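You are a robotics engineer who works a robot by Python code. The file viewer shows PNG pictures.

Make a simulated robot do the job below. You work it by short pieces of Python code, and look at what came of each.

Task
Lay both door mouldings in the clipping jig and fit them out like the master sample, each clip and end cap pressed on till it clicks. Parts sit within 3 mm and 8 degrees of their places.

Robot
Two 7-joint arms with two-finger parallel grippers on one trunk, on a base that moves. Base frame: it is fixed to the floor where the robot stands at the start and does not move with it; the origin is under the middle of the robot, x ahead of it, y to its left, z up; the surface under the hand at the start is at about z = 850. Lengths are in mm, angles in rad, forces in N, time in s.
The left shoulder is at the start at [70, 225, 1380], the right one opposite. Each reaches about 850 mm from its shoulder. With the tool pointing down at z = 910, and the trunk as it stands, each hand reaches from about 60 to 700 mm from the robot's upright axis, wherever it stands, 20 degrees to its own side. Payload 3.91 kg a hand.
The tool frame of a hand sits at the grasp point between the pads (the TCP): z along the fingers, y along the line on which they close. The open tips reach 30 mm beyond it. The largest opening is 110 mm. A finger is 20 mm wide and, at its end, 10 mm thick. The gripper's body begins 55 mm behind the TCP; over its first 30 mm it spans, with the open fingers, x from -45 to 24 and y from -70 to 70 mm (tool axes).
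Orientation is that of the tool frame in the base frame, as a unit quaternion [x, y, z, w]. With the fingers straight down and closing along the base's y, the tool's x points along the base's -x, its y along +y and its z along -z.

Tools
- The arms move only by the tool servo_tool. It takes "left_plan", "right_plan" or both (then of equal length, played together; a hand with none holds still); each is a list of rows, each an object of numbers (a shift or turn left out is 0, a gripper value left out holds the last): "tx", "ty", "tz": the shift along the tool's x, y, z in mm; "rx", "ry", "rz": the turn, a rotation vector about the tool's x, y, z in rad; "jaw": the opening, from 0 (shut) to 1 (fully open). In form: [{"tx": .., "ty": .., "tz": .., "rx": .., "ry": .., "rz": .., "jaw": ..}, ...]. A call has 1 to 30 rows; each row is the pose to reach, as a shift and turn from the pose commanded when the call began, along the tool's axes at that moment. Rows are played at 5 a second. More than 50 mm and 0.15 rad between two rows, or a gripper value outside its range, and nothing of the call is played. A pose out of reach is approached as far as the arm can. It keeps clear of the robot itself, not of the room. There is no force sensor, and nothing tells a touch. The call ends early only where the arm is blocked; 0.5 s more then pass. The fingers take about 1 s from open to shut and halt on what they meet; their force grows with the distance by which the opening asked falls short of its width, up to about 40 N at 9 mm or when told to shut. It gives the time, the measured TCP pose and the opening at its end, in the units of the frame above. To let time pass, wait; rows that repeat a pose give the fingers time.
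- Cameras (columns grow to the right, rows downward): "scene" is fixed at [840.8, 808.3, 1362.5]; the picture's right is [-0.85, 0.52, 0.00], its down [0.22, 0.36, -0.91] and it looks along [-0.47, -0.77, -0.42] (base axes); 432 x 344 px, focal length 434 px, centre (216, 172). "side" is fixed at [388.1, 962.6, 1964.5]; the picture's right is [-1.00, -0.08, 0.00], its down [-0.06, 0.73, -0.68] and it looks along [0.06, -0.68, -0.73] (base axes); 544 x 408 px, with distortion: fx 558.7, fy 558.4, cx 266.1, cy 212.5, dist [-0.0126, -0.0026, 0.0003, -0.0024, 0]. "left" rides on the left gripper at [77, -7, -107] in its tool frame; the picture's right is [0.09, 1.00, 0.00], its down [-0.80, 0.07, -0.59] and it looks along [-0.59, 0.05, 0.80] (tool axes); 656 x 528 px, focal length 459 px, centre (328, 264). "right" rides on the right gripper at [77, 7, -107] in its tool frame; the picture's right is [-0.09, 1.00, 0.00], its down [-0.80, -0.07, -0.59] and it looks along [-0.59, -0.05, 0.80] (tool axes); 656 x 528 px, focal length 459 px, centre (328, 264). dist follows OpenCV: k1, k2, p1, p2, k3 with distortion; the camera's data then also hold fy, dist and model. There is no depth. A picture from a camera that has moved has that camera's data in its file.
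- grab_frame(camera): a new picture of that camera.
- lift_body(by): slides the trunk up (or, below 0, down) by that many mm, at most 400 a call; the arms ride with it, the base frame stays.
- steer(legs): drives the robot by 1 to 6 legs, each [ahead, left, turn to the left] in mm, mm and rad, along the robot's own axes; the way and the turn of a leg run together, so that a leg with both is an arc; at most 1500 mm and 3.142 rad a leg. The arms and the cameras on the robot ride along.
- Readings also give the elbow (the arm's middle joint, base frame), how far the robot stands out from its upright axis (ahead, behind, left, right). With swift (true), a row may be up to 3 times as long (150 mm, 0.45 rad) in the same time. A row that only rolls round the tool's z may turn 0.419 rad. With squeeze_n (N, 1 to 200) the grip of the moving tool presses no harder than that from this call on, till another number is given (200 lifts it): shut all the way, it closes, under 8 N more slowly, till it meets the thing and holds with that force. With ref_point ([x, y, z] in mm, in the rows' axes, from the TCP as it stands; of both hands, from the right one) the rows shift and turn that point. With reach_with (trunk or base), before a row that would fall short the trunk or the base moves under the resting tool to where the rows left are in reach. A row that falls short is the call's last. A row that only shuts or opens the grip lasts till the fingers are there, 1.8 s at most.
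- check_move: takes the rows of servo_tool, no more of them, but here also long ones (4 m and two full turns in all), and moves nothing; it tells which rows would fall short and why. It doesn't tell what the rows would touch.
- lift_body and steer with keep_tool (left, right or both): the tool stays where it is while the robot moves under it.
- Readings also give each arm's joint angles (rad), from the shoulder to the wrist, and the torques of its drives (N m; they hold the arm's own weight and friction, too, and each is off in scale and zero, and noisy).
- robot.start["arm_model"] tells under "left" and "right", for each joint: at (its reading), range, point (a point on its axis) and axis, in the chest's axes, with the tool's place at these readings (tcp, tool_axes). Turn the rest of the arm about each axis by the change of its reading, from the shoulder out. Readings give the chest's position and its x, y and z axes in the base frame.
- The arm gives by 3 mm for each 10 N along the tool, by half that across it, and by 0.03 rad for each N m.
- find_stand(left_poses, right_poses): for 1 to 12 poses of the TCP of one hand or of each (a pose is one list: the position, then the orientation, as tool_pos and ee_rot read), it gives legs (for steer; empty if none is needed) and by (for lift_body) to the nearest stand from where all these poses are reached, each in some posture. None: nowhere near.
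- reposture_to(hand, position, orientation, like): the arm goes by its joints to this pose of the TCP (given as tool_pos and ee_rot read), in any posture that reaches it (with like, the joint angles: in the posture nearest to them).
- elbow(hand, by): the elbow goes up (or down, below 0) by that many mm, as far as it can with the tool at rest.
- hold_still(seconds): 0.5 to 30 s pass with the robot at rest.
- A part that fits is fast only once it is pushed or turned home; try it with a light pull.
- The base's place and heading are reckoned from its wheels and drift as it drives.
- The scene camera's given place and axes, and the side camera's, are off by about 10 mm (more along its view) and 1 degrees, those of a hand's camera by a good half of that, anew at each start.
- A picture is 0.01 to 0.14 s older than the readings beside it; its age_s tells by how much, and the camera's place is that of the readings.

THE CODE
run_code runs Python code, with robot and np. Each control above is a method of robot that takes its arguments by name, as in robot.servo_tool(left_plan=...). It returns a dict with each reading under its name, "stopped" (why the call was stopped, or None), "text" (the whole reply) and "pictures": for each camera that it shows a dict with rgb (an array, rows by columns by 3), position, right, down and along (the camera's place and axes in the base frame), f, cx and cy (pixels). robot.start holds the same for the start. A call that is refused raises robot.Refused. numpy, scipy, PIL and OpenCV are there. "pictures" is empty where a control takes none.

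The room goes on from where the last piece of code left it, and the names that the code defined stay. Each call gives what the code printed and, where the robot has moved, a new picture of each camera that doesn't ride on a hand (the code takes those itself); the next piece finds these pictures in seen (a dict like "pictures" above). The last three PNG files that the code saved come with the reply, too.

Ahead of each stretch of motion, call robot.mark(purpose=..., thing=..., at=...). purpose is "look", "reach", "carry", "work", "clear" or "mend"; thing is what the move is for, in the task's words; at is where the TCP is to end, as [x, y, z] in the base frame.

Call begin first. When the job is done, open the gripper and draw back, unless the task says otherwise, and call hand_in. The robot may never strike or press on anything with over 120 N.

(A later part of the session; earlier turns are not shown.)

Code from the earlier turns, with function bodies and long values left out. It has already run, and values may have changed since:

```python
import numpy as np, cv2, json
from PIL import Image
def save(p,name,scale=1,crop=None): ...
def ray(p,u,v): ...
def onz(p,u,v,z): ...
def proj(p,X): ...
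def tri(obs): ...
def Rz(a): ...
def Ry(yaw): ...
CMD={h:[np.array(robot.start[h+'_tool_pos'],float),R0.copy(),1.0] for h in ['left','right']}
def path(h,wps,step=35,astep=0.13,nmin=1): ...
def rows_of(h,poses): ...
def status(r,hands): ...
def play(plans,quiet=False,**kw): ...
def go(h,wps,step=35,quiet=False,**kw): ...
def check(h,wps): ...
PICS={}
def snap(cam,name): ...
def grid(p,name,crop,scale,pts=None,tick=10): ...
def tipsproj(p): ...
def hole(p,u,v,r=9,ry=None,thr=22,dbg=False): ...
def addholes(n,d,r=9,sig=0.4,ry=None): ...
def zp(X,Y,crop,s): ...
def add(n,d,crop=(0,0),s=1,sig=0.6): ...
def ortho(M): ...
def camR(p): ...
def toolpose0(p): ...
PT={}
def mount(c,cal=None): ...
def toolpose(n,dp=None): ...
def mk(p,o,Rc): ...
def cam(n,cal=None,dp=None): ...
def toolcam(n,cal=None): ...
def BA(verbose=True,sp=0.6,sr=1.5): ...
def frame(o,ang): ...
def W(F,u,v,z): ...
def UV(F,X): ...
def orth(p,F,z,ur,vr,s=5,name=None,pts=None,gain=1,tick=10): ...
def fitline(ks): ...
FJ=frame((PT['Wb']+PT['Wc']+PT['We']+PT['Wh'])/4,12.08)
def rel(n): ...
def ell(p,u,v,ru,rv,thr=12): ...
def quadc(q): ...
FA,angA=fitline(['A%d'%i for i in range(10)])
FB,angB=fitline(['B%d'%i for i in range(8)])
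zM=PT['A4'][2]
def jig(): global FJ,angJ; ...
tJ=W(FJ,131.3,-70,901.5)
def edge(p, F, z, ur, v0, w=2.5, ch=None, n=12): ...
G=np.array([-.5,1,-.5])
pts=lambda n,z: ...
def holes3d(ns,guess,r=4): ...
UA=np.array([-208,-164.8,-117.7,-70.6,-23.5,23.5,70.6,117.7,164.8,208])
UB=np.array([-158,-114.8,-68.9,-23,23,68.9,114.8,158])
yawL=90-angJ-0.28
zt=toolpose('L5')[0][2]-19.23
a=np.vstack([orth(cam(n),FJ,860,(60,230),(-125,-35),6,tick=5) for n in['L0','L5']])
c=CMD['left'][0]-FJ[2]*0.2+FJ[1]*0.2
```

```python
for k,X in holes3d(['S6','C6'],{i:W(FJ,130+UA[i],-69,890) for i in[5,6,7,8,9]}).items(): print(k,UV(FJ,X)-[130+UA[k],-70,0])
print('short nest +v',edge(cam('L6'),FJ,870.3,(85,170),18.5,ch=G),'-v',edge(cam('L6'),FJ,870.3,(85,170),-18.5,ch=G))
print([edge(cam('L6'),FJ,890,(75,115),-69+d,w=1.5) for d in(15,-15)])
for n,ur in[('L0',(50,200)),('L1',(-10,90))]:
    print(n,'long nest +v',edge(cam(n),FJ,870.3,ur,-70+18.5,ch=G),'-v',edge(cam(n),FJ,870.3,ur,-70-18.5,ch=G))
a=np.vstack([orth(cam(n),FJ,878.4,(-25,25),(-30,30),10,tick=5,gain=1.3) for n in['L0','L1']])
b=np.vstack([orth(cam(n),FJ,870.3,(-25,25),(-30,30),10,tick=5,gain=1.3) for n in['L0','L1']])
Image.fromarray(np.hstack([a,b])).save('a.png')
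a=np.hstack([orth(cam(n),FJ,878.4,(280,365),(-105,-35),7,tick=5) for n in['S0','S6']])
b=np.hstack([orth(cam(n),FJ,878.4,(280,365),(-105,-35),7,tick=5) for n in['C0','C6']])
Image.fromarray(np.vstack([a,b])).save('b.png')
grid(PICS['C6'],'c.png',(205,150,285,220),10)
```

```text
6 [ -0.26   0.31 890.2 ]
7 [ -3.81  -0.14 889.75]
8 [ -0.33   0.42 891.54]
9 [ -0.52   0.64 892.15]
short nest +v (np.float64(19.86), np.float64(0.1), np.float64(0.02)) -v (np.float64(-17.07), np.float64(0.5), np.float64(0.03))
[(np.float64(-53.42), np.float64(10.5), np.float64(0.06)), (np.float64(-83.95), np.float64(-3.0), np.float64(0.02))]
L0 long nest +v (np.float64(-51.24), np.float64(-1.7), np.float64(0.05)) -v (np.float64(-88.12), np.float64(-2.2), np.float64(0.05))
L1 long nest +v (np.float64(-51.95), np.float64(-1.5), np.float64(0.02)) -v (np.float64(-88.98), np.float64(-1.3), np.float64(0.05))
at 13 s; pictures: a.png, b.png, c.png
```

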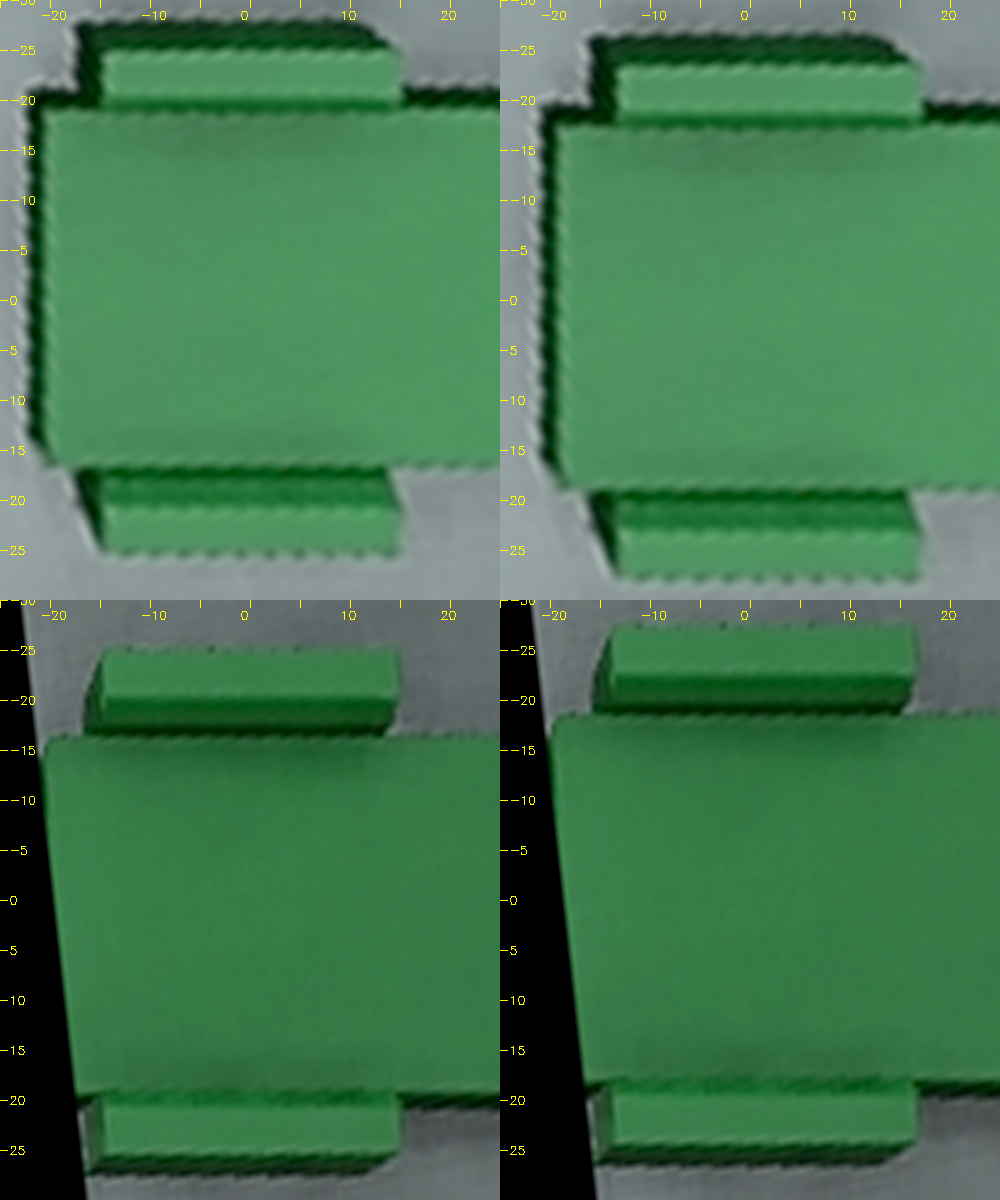

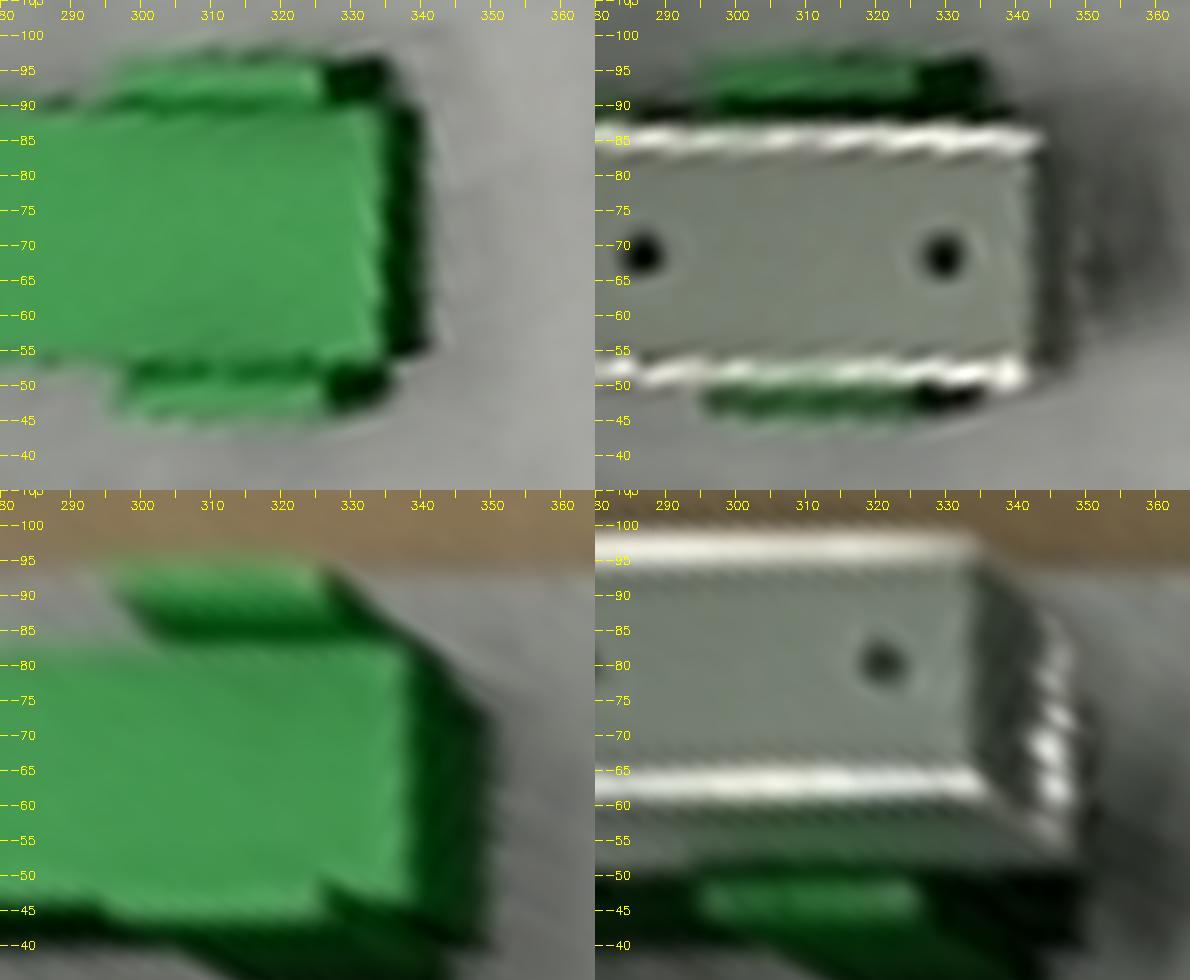

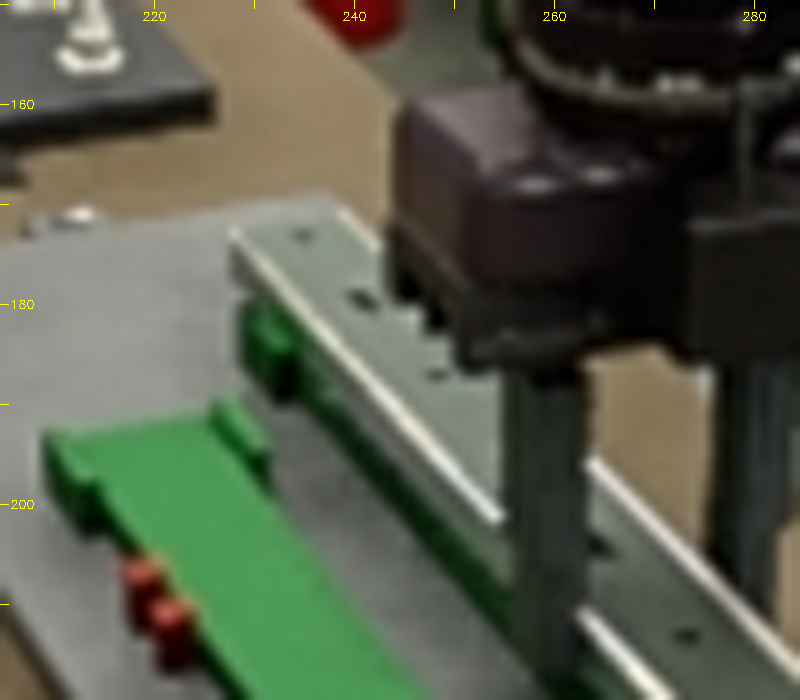

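```python
robot.mark(purpose='mend',thing='long door moulding',at=tJ.tolist())
c=CMD['left'][0].copy()
c2=c-FJ[2]*1.1
go('left',[(c+[0,0,9.5],None,None,5),(c2+[0,0,9.5],yawL+0.15,None),(c2+[0,0,4],None,None,3)])
def lookA(i,z):
    snap('left','L%d'%i);snap('side','S%d'%i);snap('scene','C%d'%i);rel('L%d'%i);print(UV(FJ,toolpose('L%d'%i)[0]))
    z=toolpose('L%d'%i)[0][2]-19.2
    for k,X in holes3d(['S%d'%i,'C%d'%i],{i:W(FJ,130+UA[i],-70.5,z) for i in[5,6,8,9]}).items(): print(k,UV(FJ,X)-[130+UA[k],-70,0])
lookA(7,0)
```

```text
left t=14.0 cmd [303.33 141.27 903.2 ] meas-cmd [-1.03  1.83  3.2 ] rot mrad [-6.88  2.16 -0.04] w 35.8 stopped: None
L7 est-cmd [-1.19  1.29  2.84] rot mrad [-6.61  1.27 -0.08]
[131.18 -69.03 906.04]
5 [ -0.35  -0.62 887.44]
6 [ -0.98  -0.85 887.02]
8 [ -1.08  -0.85 887.36]
9 [ -1.39  -0.78 887.2 ]
at 14 s; pictures: scene, side
```

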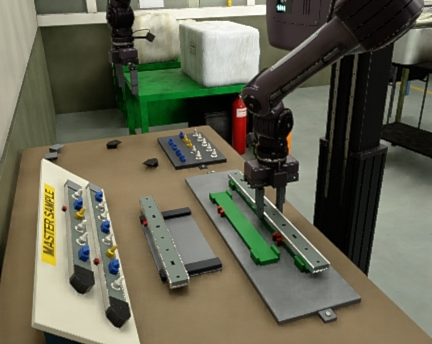

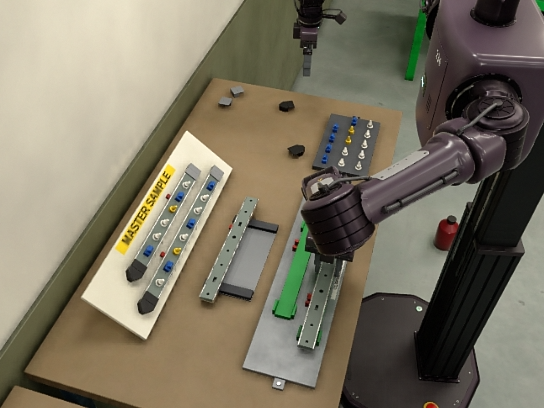

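```python
robot.mark(purpose='carry',thing='long door moulding',at=tJ.tolist())
c=CMD['left'][0]+FJ[1]*0.7
go('left',[(c+[0,0,-4.5],None,None,2.3)])
lookA(8,0)
pts=lambda n,z:proj(cam(n),np.array([W(FJ,130+u,-70.5,z) for u in UA]))
Image.fromarray(np.hstack([grid(PICS['C8'],None,(205,150,285,220),8,pts('C8',882.3)),grid(PICS['C8'],None,(260,210,340,280),8,pts('C8',882.3))])).save('c.png')
```

```text
left t=14.6 cmd [303.47 141.95 898.7 ] meas-cmd [-0.07  1.55  6.6 ] rot mrad [-9.39  5.28  1.22] w 35.8 stopped: None
L8 est-cmd [-1.15  1.11  6.3 ] rot mrad [-8.56  5.79  1.69]
[131.71 -68.95 905.  ]
6 [ -0.73  -0.77 885.31]
8 [ -0.4   -0.91 885.35]
9 [ -1.03  -0.87 885.04]
at 15 s; pictures: scene, side, c.png
```

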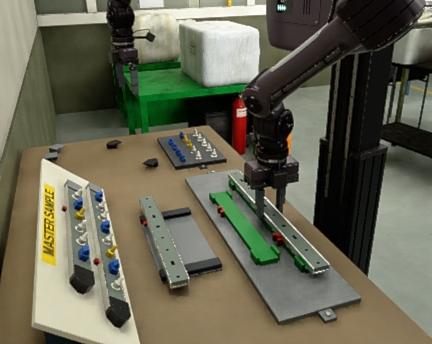

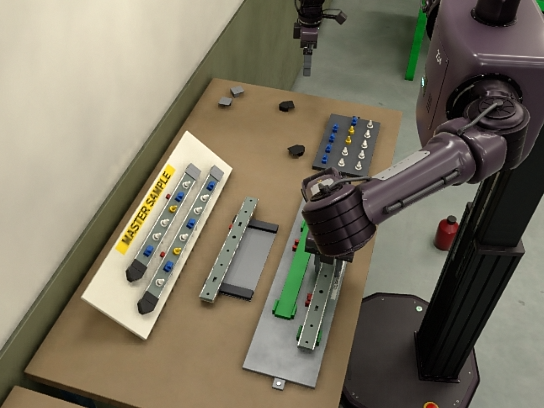

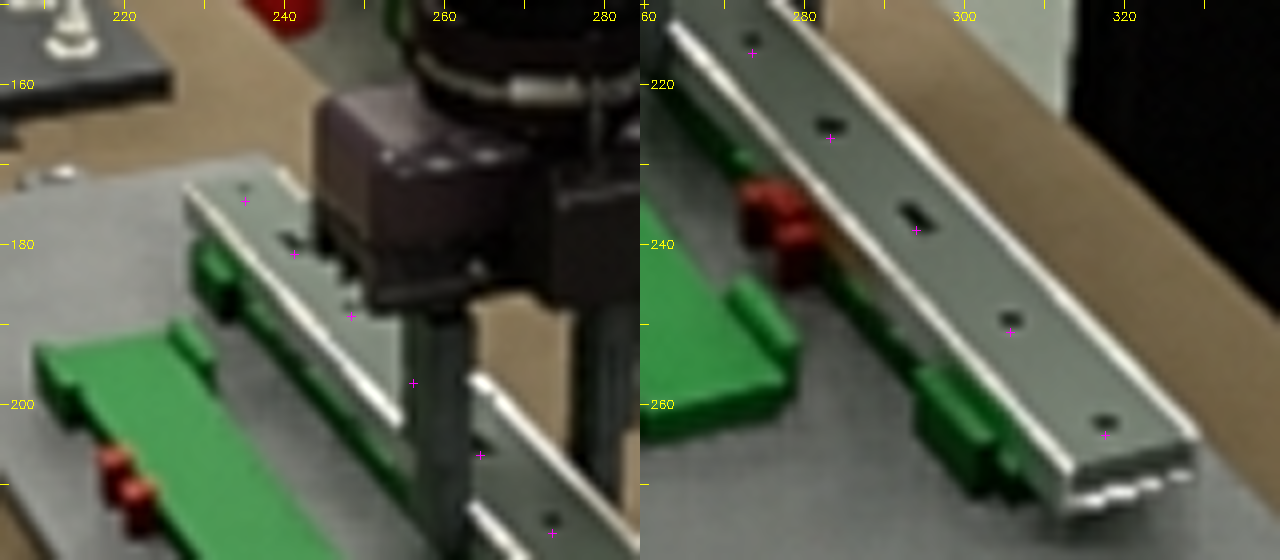

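```python
def orthv(p,F,v,ur,zr,s=10,gain=1):
    us=np.arange(ur[0],ur[1],1/s);zs=np.arange(zr[1],zr[0],-1/s)
    U,Z=np.meshgrid(us,zs)
    X=F[0]+U[...,None]*F[1]+v*F[2]+Z[...,None]*np.array([0,0,1.])
    q=proj(p,X).astype(np.float32);im=cv2.remap(p['rgb'],q[...,0],q[...,1],cv2.INTER_CUBIC)
    if gain!=1: im=(255*(im/255.)**(1/gain)).astype(np.uint8)
    for z in range(int(zr[0]),int(zr[1]),2):
        y=int(round((zr[1]-z)*s));cv2.line(im,(0,y),(7,y),(255,255,0),1)
        if z%4==0: cv2.putText(im,str(z),(9,y+4),0,.4,(255,255,0),1)
    for u in range(int(np.ceil(ur[0]/10))*10,int(ur[1]),10):
        x=int(round((u-ur[0])*s));cv2.line(im,(x,0),(x,7),(255,255,0),1);cv2.putText(im,str(u),(x-10,19),0,.4,(255,255,0),1)
    return im
a=[orthv(cam('L3'),FB,-18,(-30,70),(852,886),10,1.3),orthv(cam('L0'),FB,-18,(-180,-80),(852,886),10,1.3),orthv(cam('L0'),FA,-18,(-230,-130),(852,886),10,1.3)]
Image.fromarray(np.vstack(a)).save('a.png')
a=[orthv(cam('C8'),FJ,-52,(-100,360),(856,894),3.2),orthv(cam('C6'),FJ,-52,(-100,360),(856,894),3.2),orthv(cam('C0'),FJ,-52,(-100,360),(856,894),3.2),orthv(cam('C0'),FA,18,(-230,230),(856,894),3.2)]
Image.fromarray(cv2.resize(np.vstack(a),None,fx=1,fy=2)).save('b.png')
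for n in['L3','L4','L5','L6','L7','L8']:
    p=PICS[n];print(n,hole(p,319,272.7,15,13),edge(toolcam(n),(np.zeros(3),np.array([1.,0,0]),np.array([0,1.,0])),19.2,(20,55),15,w=1.5),edge(toolcam(n),(np.zeros(3),np.array([1.,0,0]),np.array([0,1.,0])),19.2,(20,55),-15,w=1.5))
Image.fromarray(np.hstack([grid(PICS[n],None,(305,105,365,180),7) for n in['L3','L5','L8']])).save('c.png')
```

```text
L3 [318.96 272.62] (np.float64(15.47), np.float64(-5.4), np.float64(0.02)) (np.float64(-15.27), np.float64(0.8), np.float64(0.06))
L4 [318.98 272.53] (np.float64(15.45), np.float64(-5.0), np.float64(0.02)) (np.float64(-15.28), np.float64(2.1), np.float64(0.09))
L5 [318.96 272.51] (np.float64(15.43), np.float64(-5.9), np.float64(0.02)) (np.float64(-15.28), np.float64(2.2), np.float64(0.09))
L6 [318.99 272.79] (np.float64(15.38), np.float64(-7.0), np.float64(0.02)) (np.float64(-15.19), np.float64(5.3), np.float64(0.09))
L7 [318.97 272.81] (np.float64(15.39), np.float64(-6.8), np.float64(0.02)) (np.float64(-15.19), np.float64(5.4), np.float64(0.09))
L8 [318.92 272.81] (np.float64(15.4), np.float64(-6.1), np.float64(0.02)) (np.float64(-15.2), np.float64(6.3), np.float64(0.08))
at 15 s; pictures: a.png, b.png, c.png
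```

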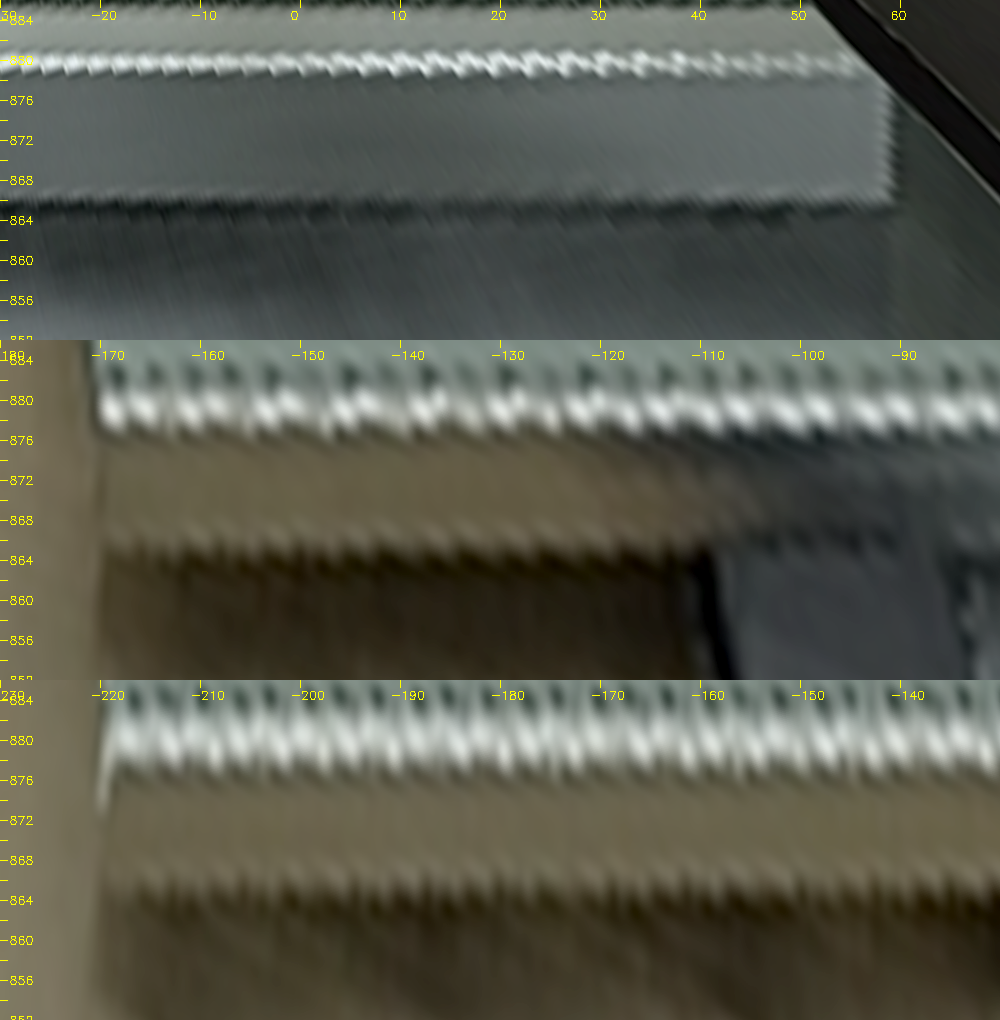

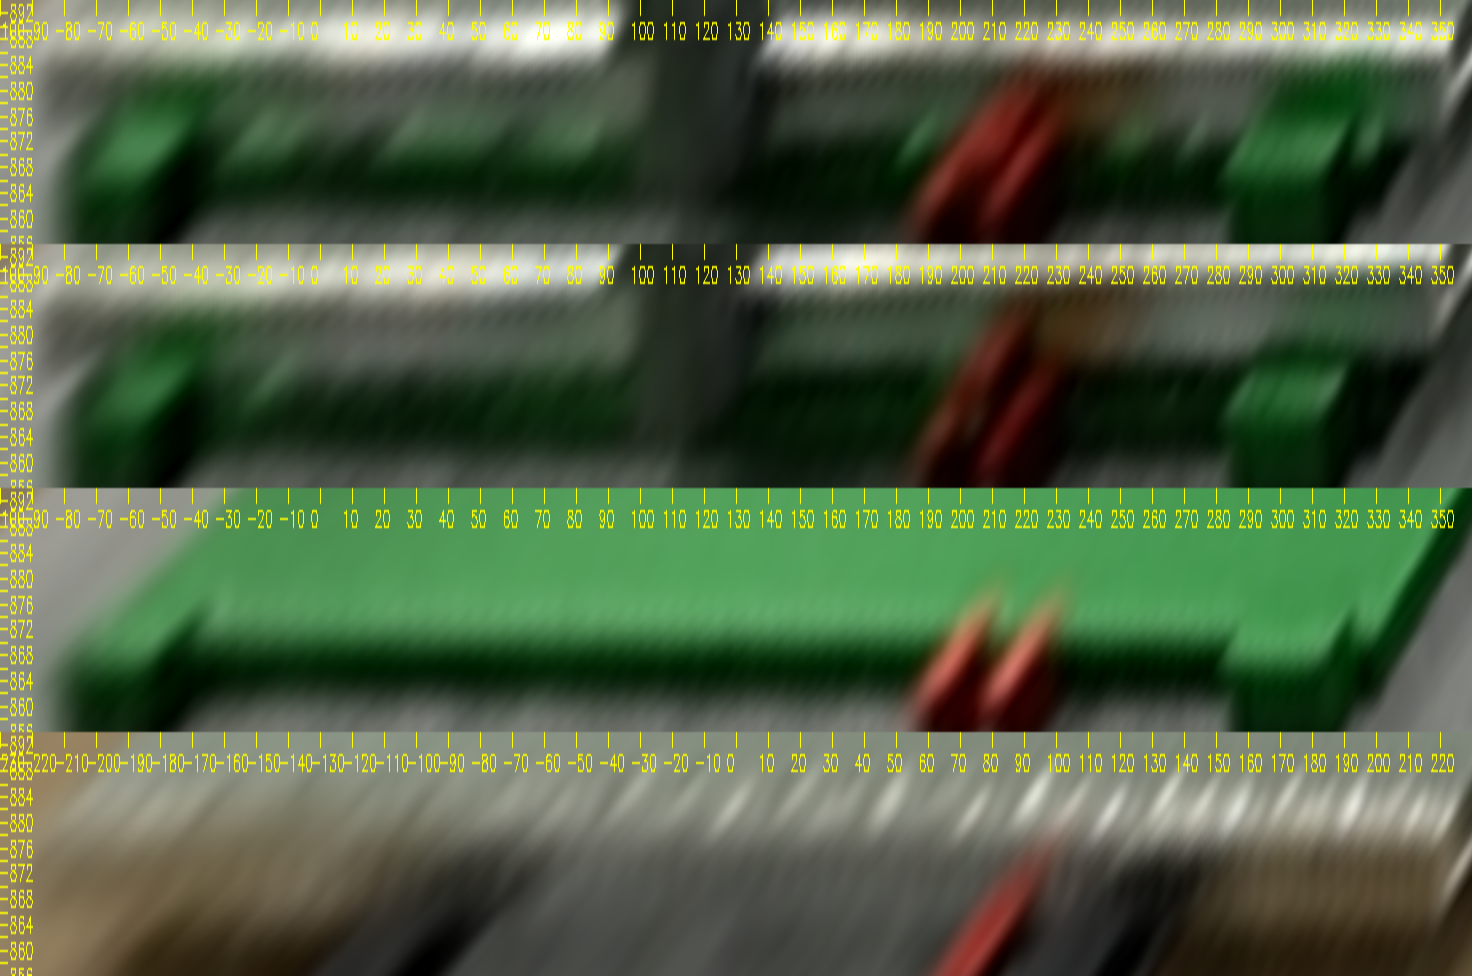

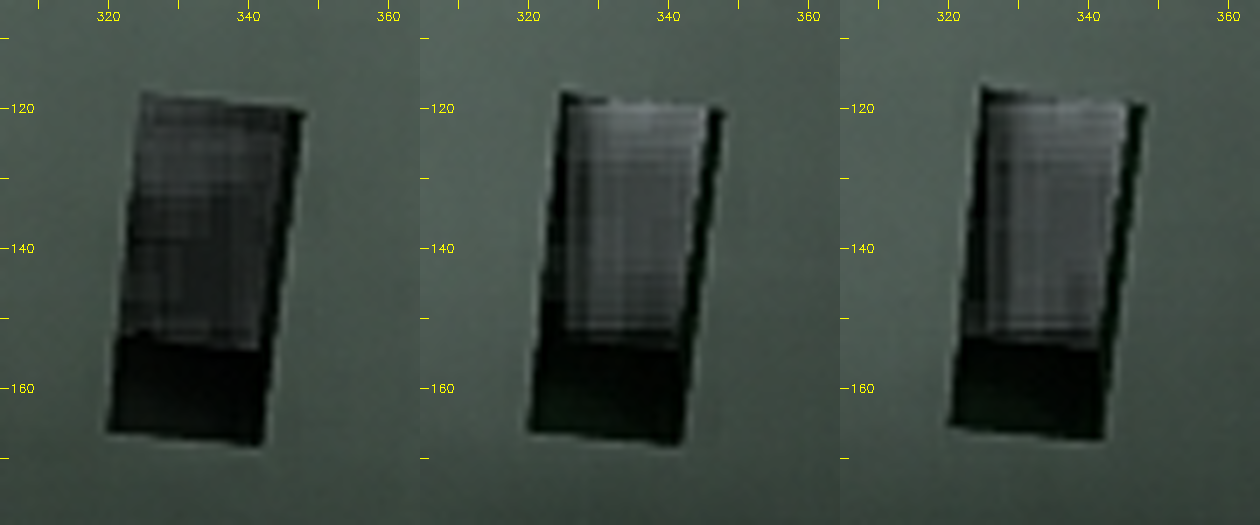

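```python
a=[orthv(cam(n),FJ,v,(90,170),(852,884),10,1.3) for n,v in[('L3',18.5),('L2',18.5),('L5',-18.5),('L8',-18.5)]]
Image.fromarray(np.vstack(a)).save('a.png')
for z in[870,872,874,876]:
    print(z,[(n,round(float(edge(cam(n),FJ,z,ur,18.5,w=3.5,ch=G)[0]),2)) for n,ur in[('L0',(25,225)),('L1',(25,225)),('L2',(90,170)),('L3',(90,150)),('L4',(85,170)),('L5',(85,170)),('L8',(85,170))]])
```

```text
870 [('L0', 19.1), ('L1', 18.29), ('L2', 17.53), ('L3', 18.19), ('L4', 19.71), ('L5', 18.73), ('L8', 19.88)]
872 [('L0', 18.49), ('L1', 18.6), ('L2', 18.68), ('L3', 19.64), ('L4', 18.6), ('L5', 17.63), ('L8', 18.72)]
874 [('L0', 17.94), ('L1', 18.88), ('L2', 19.84), ('L3', 21.08), ('L4', 17.49), ('L5', 16.54), ('L8', 17.55)]
876 [('L0', 17.37), ('L1', 19.19), ('L2', 20.98), ('L3', 21.17), ('L4', 16.38), ('L5', 15.43), ('L8', 16.39)]
at 15 s; pictures: a.png
```

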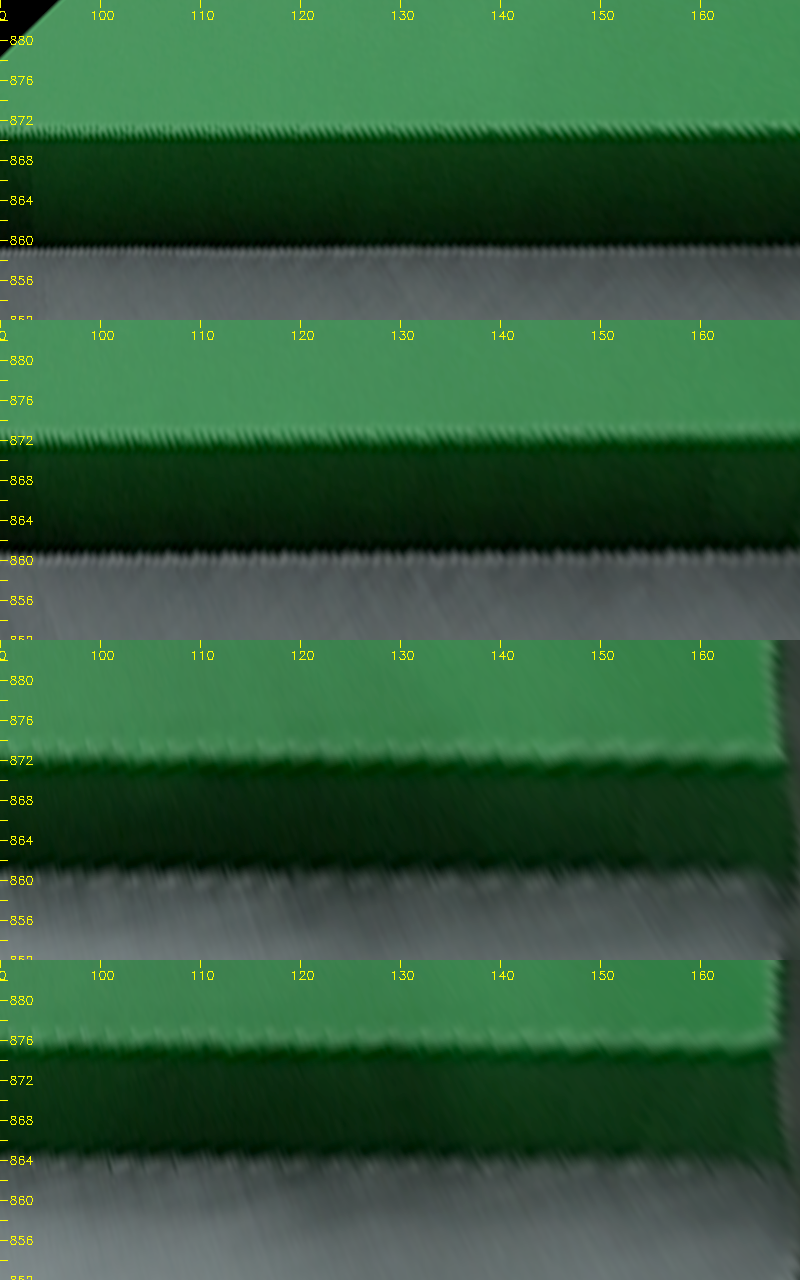

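```python
c=CMD['left'][0].copy()
robot.mark(purpose='clear',thing='long door moulding',at=(c+[0,0,50]).tolist())
go('left',[(c+[0,0,3],None,None),(c+[0,0,3],None,0.47),(c+[0,0,20],None,None,17),(c+[14,-3,50],None,None,34)])
snap('left','L9');snap('side','S9');snap('scene','C9');rel('L9');print(UV(FJ,toolpose('L9')[0]))
for k,X in holes3d(['S9','C9'],{i:W(FJ,130+UA[i],-70.5,884.5) for i in range(10)}).items(): print(k,UV(FJ,X)-[130+UA[k],-70,0])
pts=lambda n,z:proj(cam(n),np.array([W(FJ,130+u,-70.5,z) for u in UA]))
Image.fromarray(np.hstack([grid(PICS['C9'],None,(205,150,285,220),8,pts('C9',884)),grid(PICS['C9'],None,(260,210,340,280),8,pts('C9',884))])).save('c.png')
grid(PICS['L9'],'a.png',(0,0,656,400),2,pts('L9',884))
```

```text
left t=16.4 cmd [317.47 138.95 948.7 ] meas-cmd [-1.57  5.15  1.2 ] rot mrad [0.   0.   1.22] w 51.7 stopped: None
L9 est-cmd [-2.03  4.85  1.07] rot mrad [0.54 0.56 1.86]
[135.19 -56.27 949.77]
4 [ -1.17  -0.82 885.4 ]
6 [ -0.84  -0.72 885.24]
7 [ -1.31  -1.05 885.19]
8 [ -0.36  -0.9  885.37]
9 [ -1.01  -0.86 885.05]
at 16 s; pictures: scene, side, c.png, a.png
```

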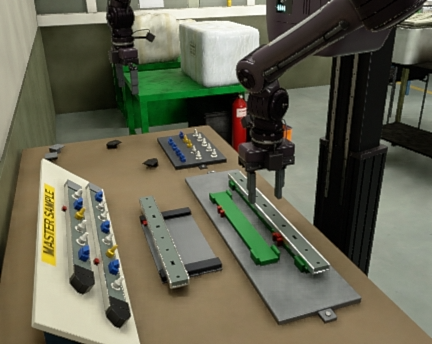

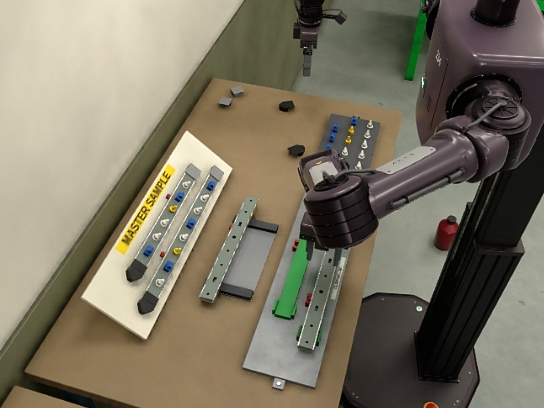

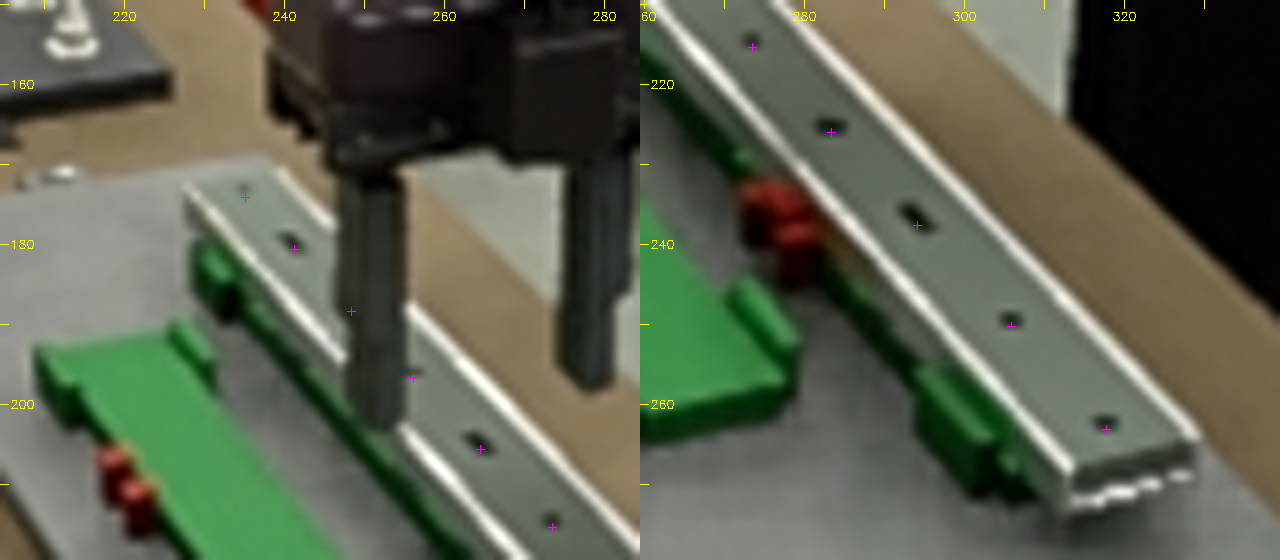

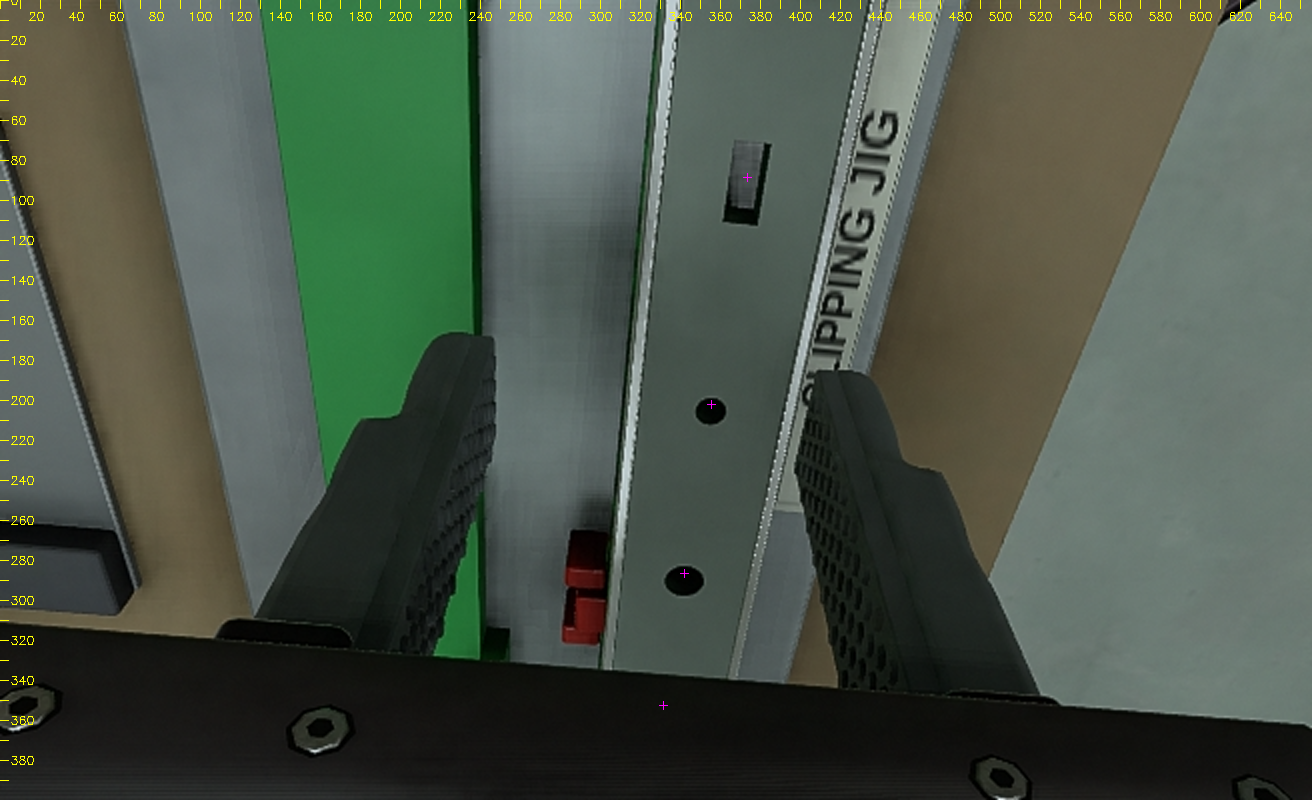

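```python
tB=W(FB,0,0,zM+19.8);o=np.array([-2.2,2.8,0.8])
robot.mark(purpose='reach',thing='short door moulding',at=tB.tolist())
c=CMD['left'][0].copy();g=tB-o
go('left',[(c*.85+g*.15+[0,0,12],None,None),(c*.15+g*.85+[0,0,42],90-angB,None),(g+[0,0,32],None,None,20),(g+[0,0,20],None,None,12)])
snap('left','L10');rel('L10');print(UV(FB,toolpose('L10')[0]))
grid(PICS['L10'],'a.png',(0,0,656,400),2,proj(cam('L10'),np.array([PT['B%d'%i] for i in range(8)])))
```

```text
left t=18.7 cmd [543.33  76.24 916.92] meas-cmd [-0.73  2.16  3.08] rot mrad [-1.56 -1.25  0.9 ] w 51.7 stopped: None
L10 est-cmd [-1.23  1.79  2.76] rot mrad [-1.95 -1.21  0.65]
[ -0.77   1.16 919.68]
at 19 s; pictures: scene, side, a.png
```

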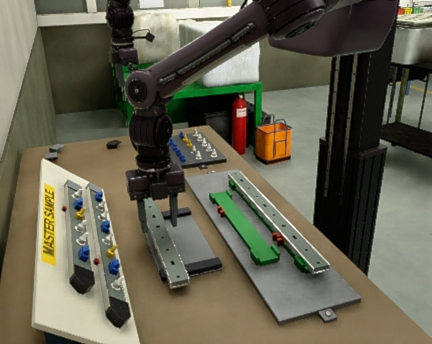

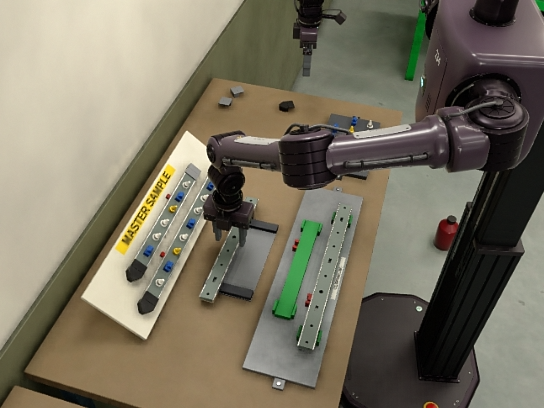

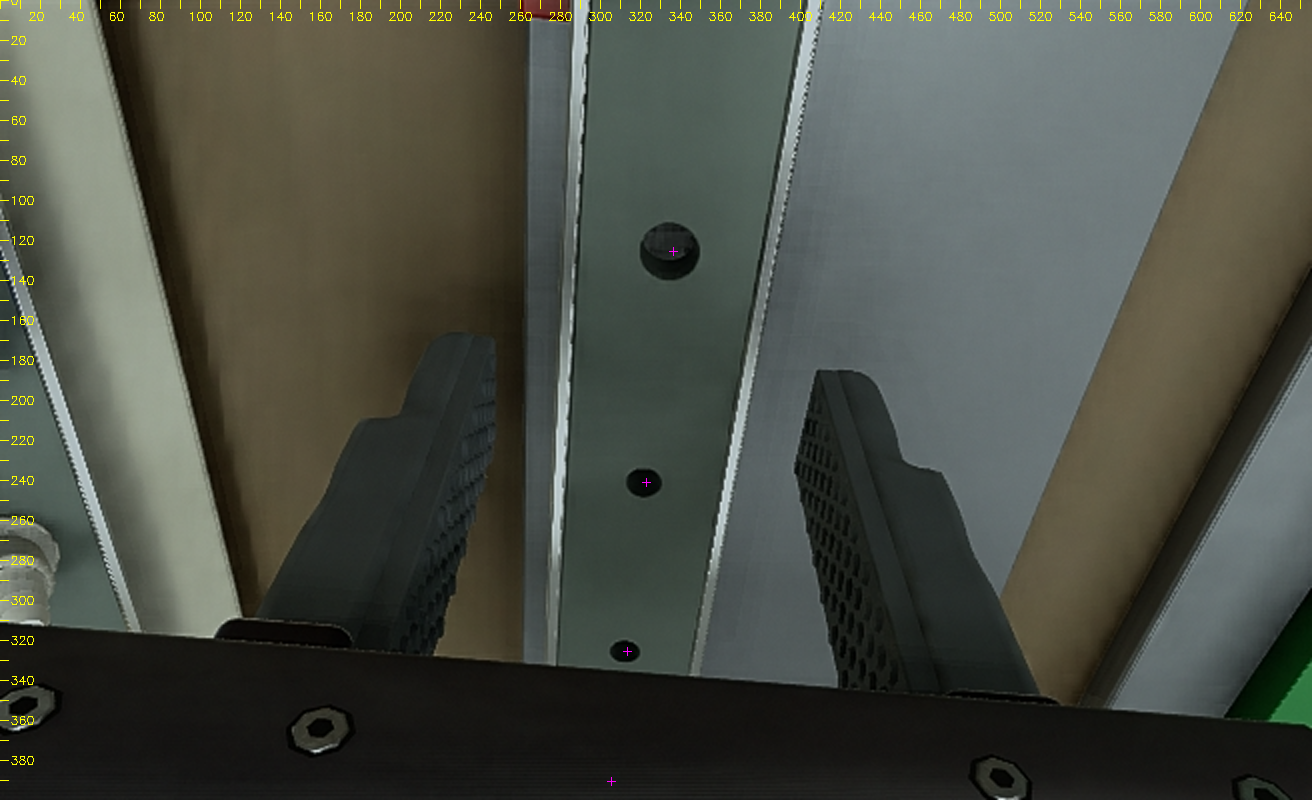

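```python
snap('side','S10');snap('scene','C10')
add('L10',dict(B3=(669.5,251.5)),(0,0),2,0.5)
addholes('L10',dict(B4=(321.7,241),B5=(312.2,325.3)),r=13,ry=9)
for k,X in holes3d(['S10','C10'],{i:W(FJ,129.3+UA[i],-70.7,885.2) for i in range(10)}).items(): print(k,UV(FJ,X)-[130+UA[k],-70,0])
g=CMD['left'][0]+FB[1]*0.7-FB[2]*0.6+[0,0,-21.3]
go('left',[(g+[0,0,10],None,None),(g,None,None,6),(g,None,0.0)])
snap('left','L11');rel('L11');print(UV(FB,toolpose('L11')[0]))
def inhand(n,us,z=19.5):
    tc=toolcam(n);out=[]
    for u,r in us:
        q=proj(tc,np.array([-u,0,z]));c=hole(PICS[n],q[0],q[1],r,r,thr=12)
        out.append(None if c is None else onz(tc,c[0],c[1],z))
    return out
print(inhand('L11',[(-23,23),(23,16)]))
grid(PICS['L11'],'b.png',(200,0,460,340),2)
tJ=W(FJ,130,0,904.5)
robot.mark(purpose='carry',thing='short door moulding',at=tJ.tolist())
c0=CMD['left'][0].copy();o=np.array([-2.4,2.6,1.5]);g=tJ-o
go('left',[(c0+[0,0,8],None,None,8),(c0+[-6,1,28],None,None,25),(c0*0.8+g*0.2+[0,0,36],None,None,30),(c0*0.15+g*0.85+[0,0,34],90-angJ,None,32),(g+[0,0,24],None,None,20),(g+[0,0,11],None,None,8)])
def lookB(i):
    snap('left','L%d'%i);snap('side','S%d'%i);snap('scene','C%d'%i);rel('L%d'%i);t=UV(FJ,toolpose('L%d'%i)[0]);print(t)
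    z=t[2]-19.5
    for k,X in holes3d(['S%d'%i,'C%d'%i],{i:W(FJ,t[0]+UB[i],t[1],z) for i in range(8)}).items(): print(k,UV(FJ,X)-[130+UB[k],0,0])
    print(inhand('L%d'%i,[(-23,23),(23,16)]))
lookB(12)
grid(PICS['L12'],'a.png',(0,0,656,400),2,proj(cam('L12'),np.array([PT[k] for k in PT if k[0] in 'FW'])))
```

```text
L10 B4 [321.51 240.94] [-0.19 -0.06]
L10 B5 [311.98 325.26] [-0.22 -0.04]
0 [ -0.19  -0.5  886.6 ]
1 [ -1.34  -0.69 885.48]
2 [ -1.35  -0.82 884.79]
4 [ -1.56  -0.83 885.28]
5 [ -0.29  -0.66 885.69]
6 [ -0.52  -0.65 885.35]
7 [ -3.56  -1.48 884.3 ]
8 [ -0.29  -0.86 885.4 ]
9 [ -1.01  -0.88 884.95]
left t=20.5 cmd [542.9   77.05 895.62] meas-cmd [-1.1   2.15  1.48] rot mrad [1.87 4.06 0.9 ] w 35.6 stopped: None
L11 est-cmd [-1.57  1.8   1.86] rot mrad [1.42 3.84 0.54]
[ -0.13   0.23 897.49]
[array([23.18,  0.1 , 19.5 ]), array([-23.02,   0.17,  19.5 ])]
left t=23.4 cmd [371.77 124.32 914.  ] meas-cmd [-1.67  2.88  0.4 ] rot mrad [ 1.56  1.26 -1.05] w 35.6 stopped: None
L12 est-cmd [-1.72  2.86  1.37] rot mrad [ 1.93 -0.02  0.1 ]
[130.4    0.61 915.37]
5 [ -0.54   0.25 896.69]
6 [ -2.49  -0.18 895.71]
7 [ -1.08  -0.   895.95]
[array([23.09,  0.14, 19.5 ]), array([-23.01,   0.19,  19.5 ])]
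at 23 s; pictures: scene, side, b.png, a.png
```

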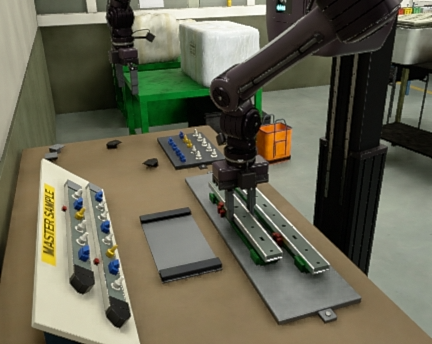

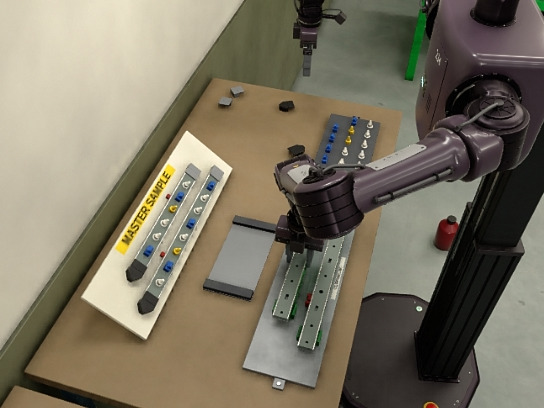

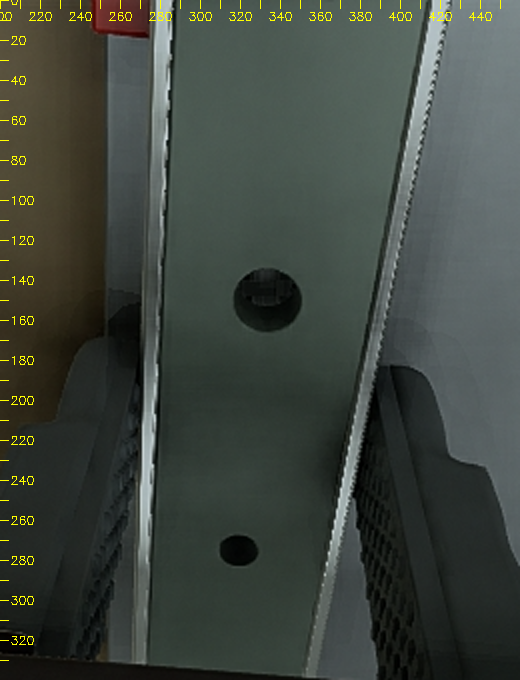

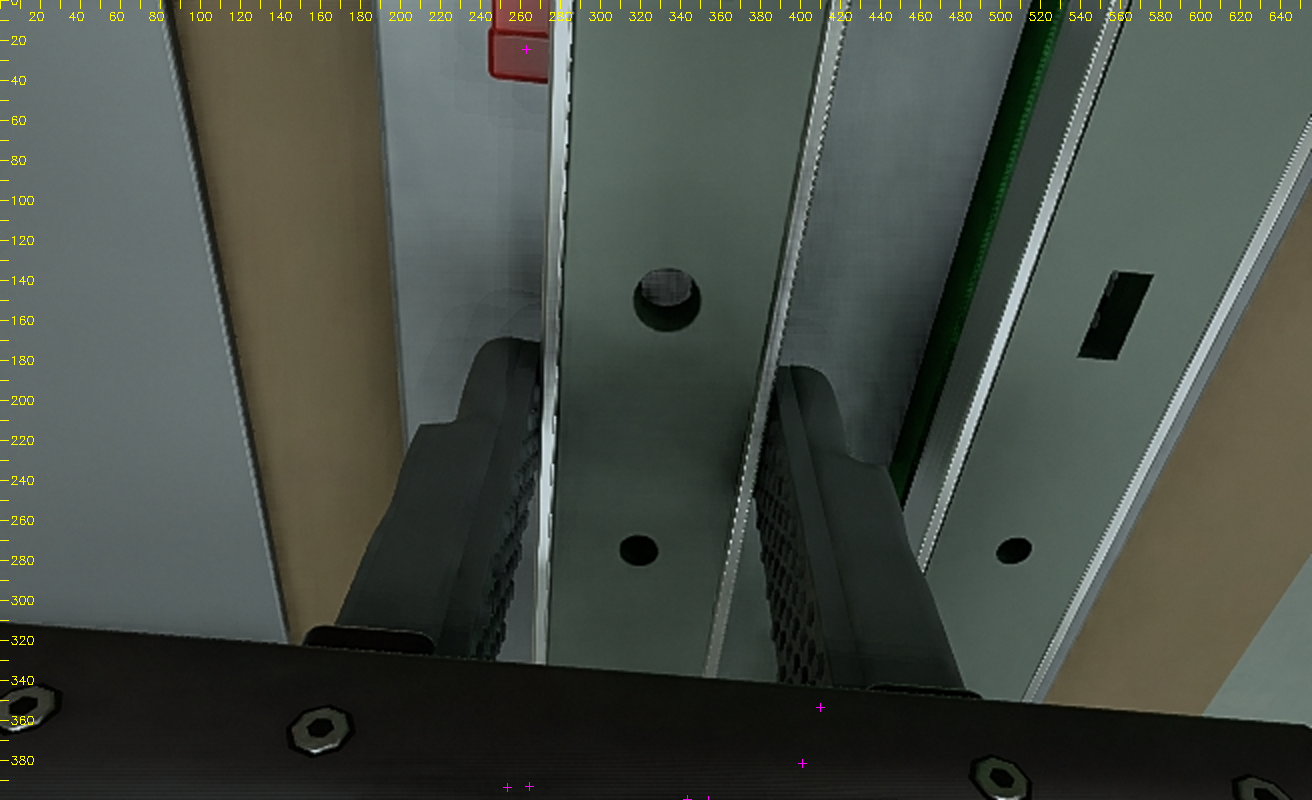

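```python
for n in['S0','C0']:
    print(n,[(v,edge(cam(n),FJ,872,ur,v,w=5,ch=G)) for v,ur in[(18.5,(100,230)),(-18.5,(30,230)),(-51.5,(-20,190)),(-88.5,(-20,280))]])
c=cam('L12')
print(UV(FJ,onz(c,*hole(PICS['L12'],506.6,275,14,10),885.2)),UV(FJ,onz(c,*quadc([zp(*q,(0,0),2) for q in[(1113,271),(1153,275),(1116,359),(1078,357)]]),885.2)))
print('long nest edge',edge(c,FJ,872,(85,150),-51.5,w=2,ch=G),'plate edge',edge(c,FJ,860,(85,170),45,w=8),[ (n,edge(cam(n),FJ,860,ur,45,w=8)) for n,ur in[('L0',(0,230)),('L1',(0,50)),('L9',(85,150))]])
print('A edges',[edge(c,FJ,885.2,(85,150),-70+d,w=1.5) for d in(15.3,-15.3)])
print('B edges',[edge(c,FJ,895.9,(75,115),0.6+d,w=1.5) for d in(15.3,-15.3)])
a=np.vstack([orth(cam(n),FJ,876.6,(50,100),(10,40),14,tick=5) for n in['L1','L12']]);Image.fromarray(a).save('a.png')
```

```text
S0 [(18.5, (np.float64(17.87), np.float64(-0.1), np.float64(0.37))), (-18.5, (np.float64(-19.44), np.float64(-1.1), np.float64(0.47))), (-51.5, (np.float64(-52.42), np.float64(-0.7), np.float64(0.39))), (-88.5, (np.float64(-89.21), np.float64(-2.2), np.float64(0.3)))]
C0 [(18.5, (np.float64(20.7), np.float64(4.8), np.float64(0.49))), (-18.5, (np.float64(-17.87), np.float64(8.0), np.float64(0.39))), (-51.5, (np.float64(-48.78), np.float64(2.9), np.float64(0.45))), (-88.5, (np.float64(-87.34), np.float64(2.6), np.float64(0.66)))]
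[154.31 -70.45 885.2 ] [107.08 -70.52 885.2 ]
code16:9: RuntimeWarning: invalid value encountered in scalar divide
  out.append((us[ii].mean(),v0-w+((np.arange(a,b)*g[a:b]).sum()/g[a:b].sum()+.5)/s))
long nest edge (np.float64(-51.96), np.float64(25.8), np.float64(0.29)) plate edge (np.float64(48.84), np.float64(18.9), np.float64(0.66)) [('L0', (np.float64(48.57), np.float64(-0.6), np.float64(0.03))), ('L1', (np.float64(48.46), np.float64(-1.4), np.float64(0.02))), ('L9', (np.float64(nan), np.float64(nan), np.float64(nan)))]
A edges [(np.float64(-54.88), np.float64(-2.7), np.float64(0.03)), (np.float64(-85.98), np.float64(-3.1), np.float64(0.03))]
B edges [(np.float64(15.82), np.float64(-5.1), np.float64(0.15)), (np.float64(-15.05), np.float64(-4.7), np.float64(0.02))]
at 23 s; pictures: a.png
```

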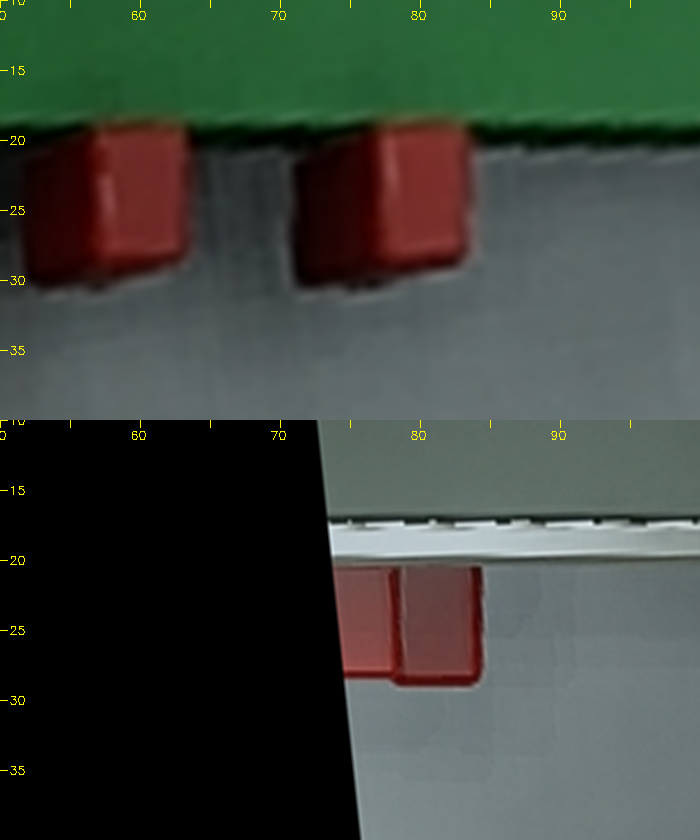

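```python
c=CMD['left'][0]-FJ[2]*0.9+FJ[1]*0.7
go('left',[(c+[0,0,-2.5],90-angJ-0.1,None),(c+[0,0,-11.2],None,None,2.3)])
lookB(13)
```

```text
left t=24.4 cmd [371.04 125.19 902.8 ] meas-cmd [-0.54  2.01  4.4 ] rot mrad [-9.04 -4.72  3.51] w 35.7 stopped: None
L13 est-cmd [-0.79  1.19  4.91] rot mrad [-9.34 -3.94  3.56]
[129.66   0.97 907.71]
5 [ -1.84  -0.51 888.16]
6 [ -3.45  -1.09 886.82]
7 [ -1.68  -0.61 886.56]
[array([23.01,  0.12, 19.5 ]), array([-22.96,   0.18,  19.5 ])]
at 24 s; pictures: scene, side
```

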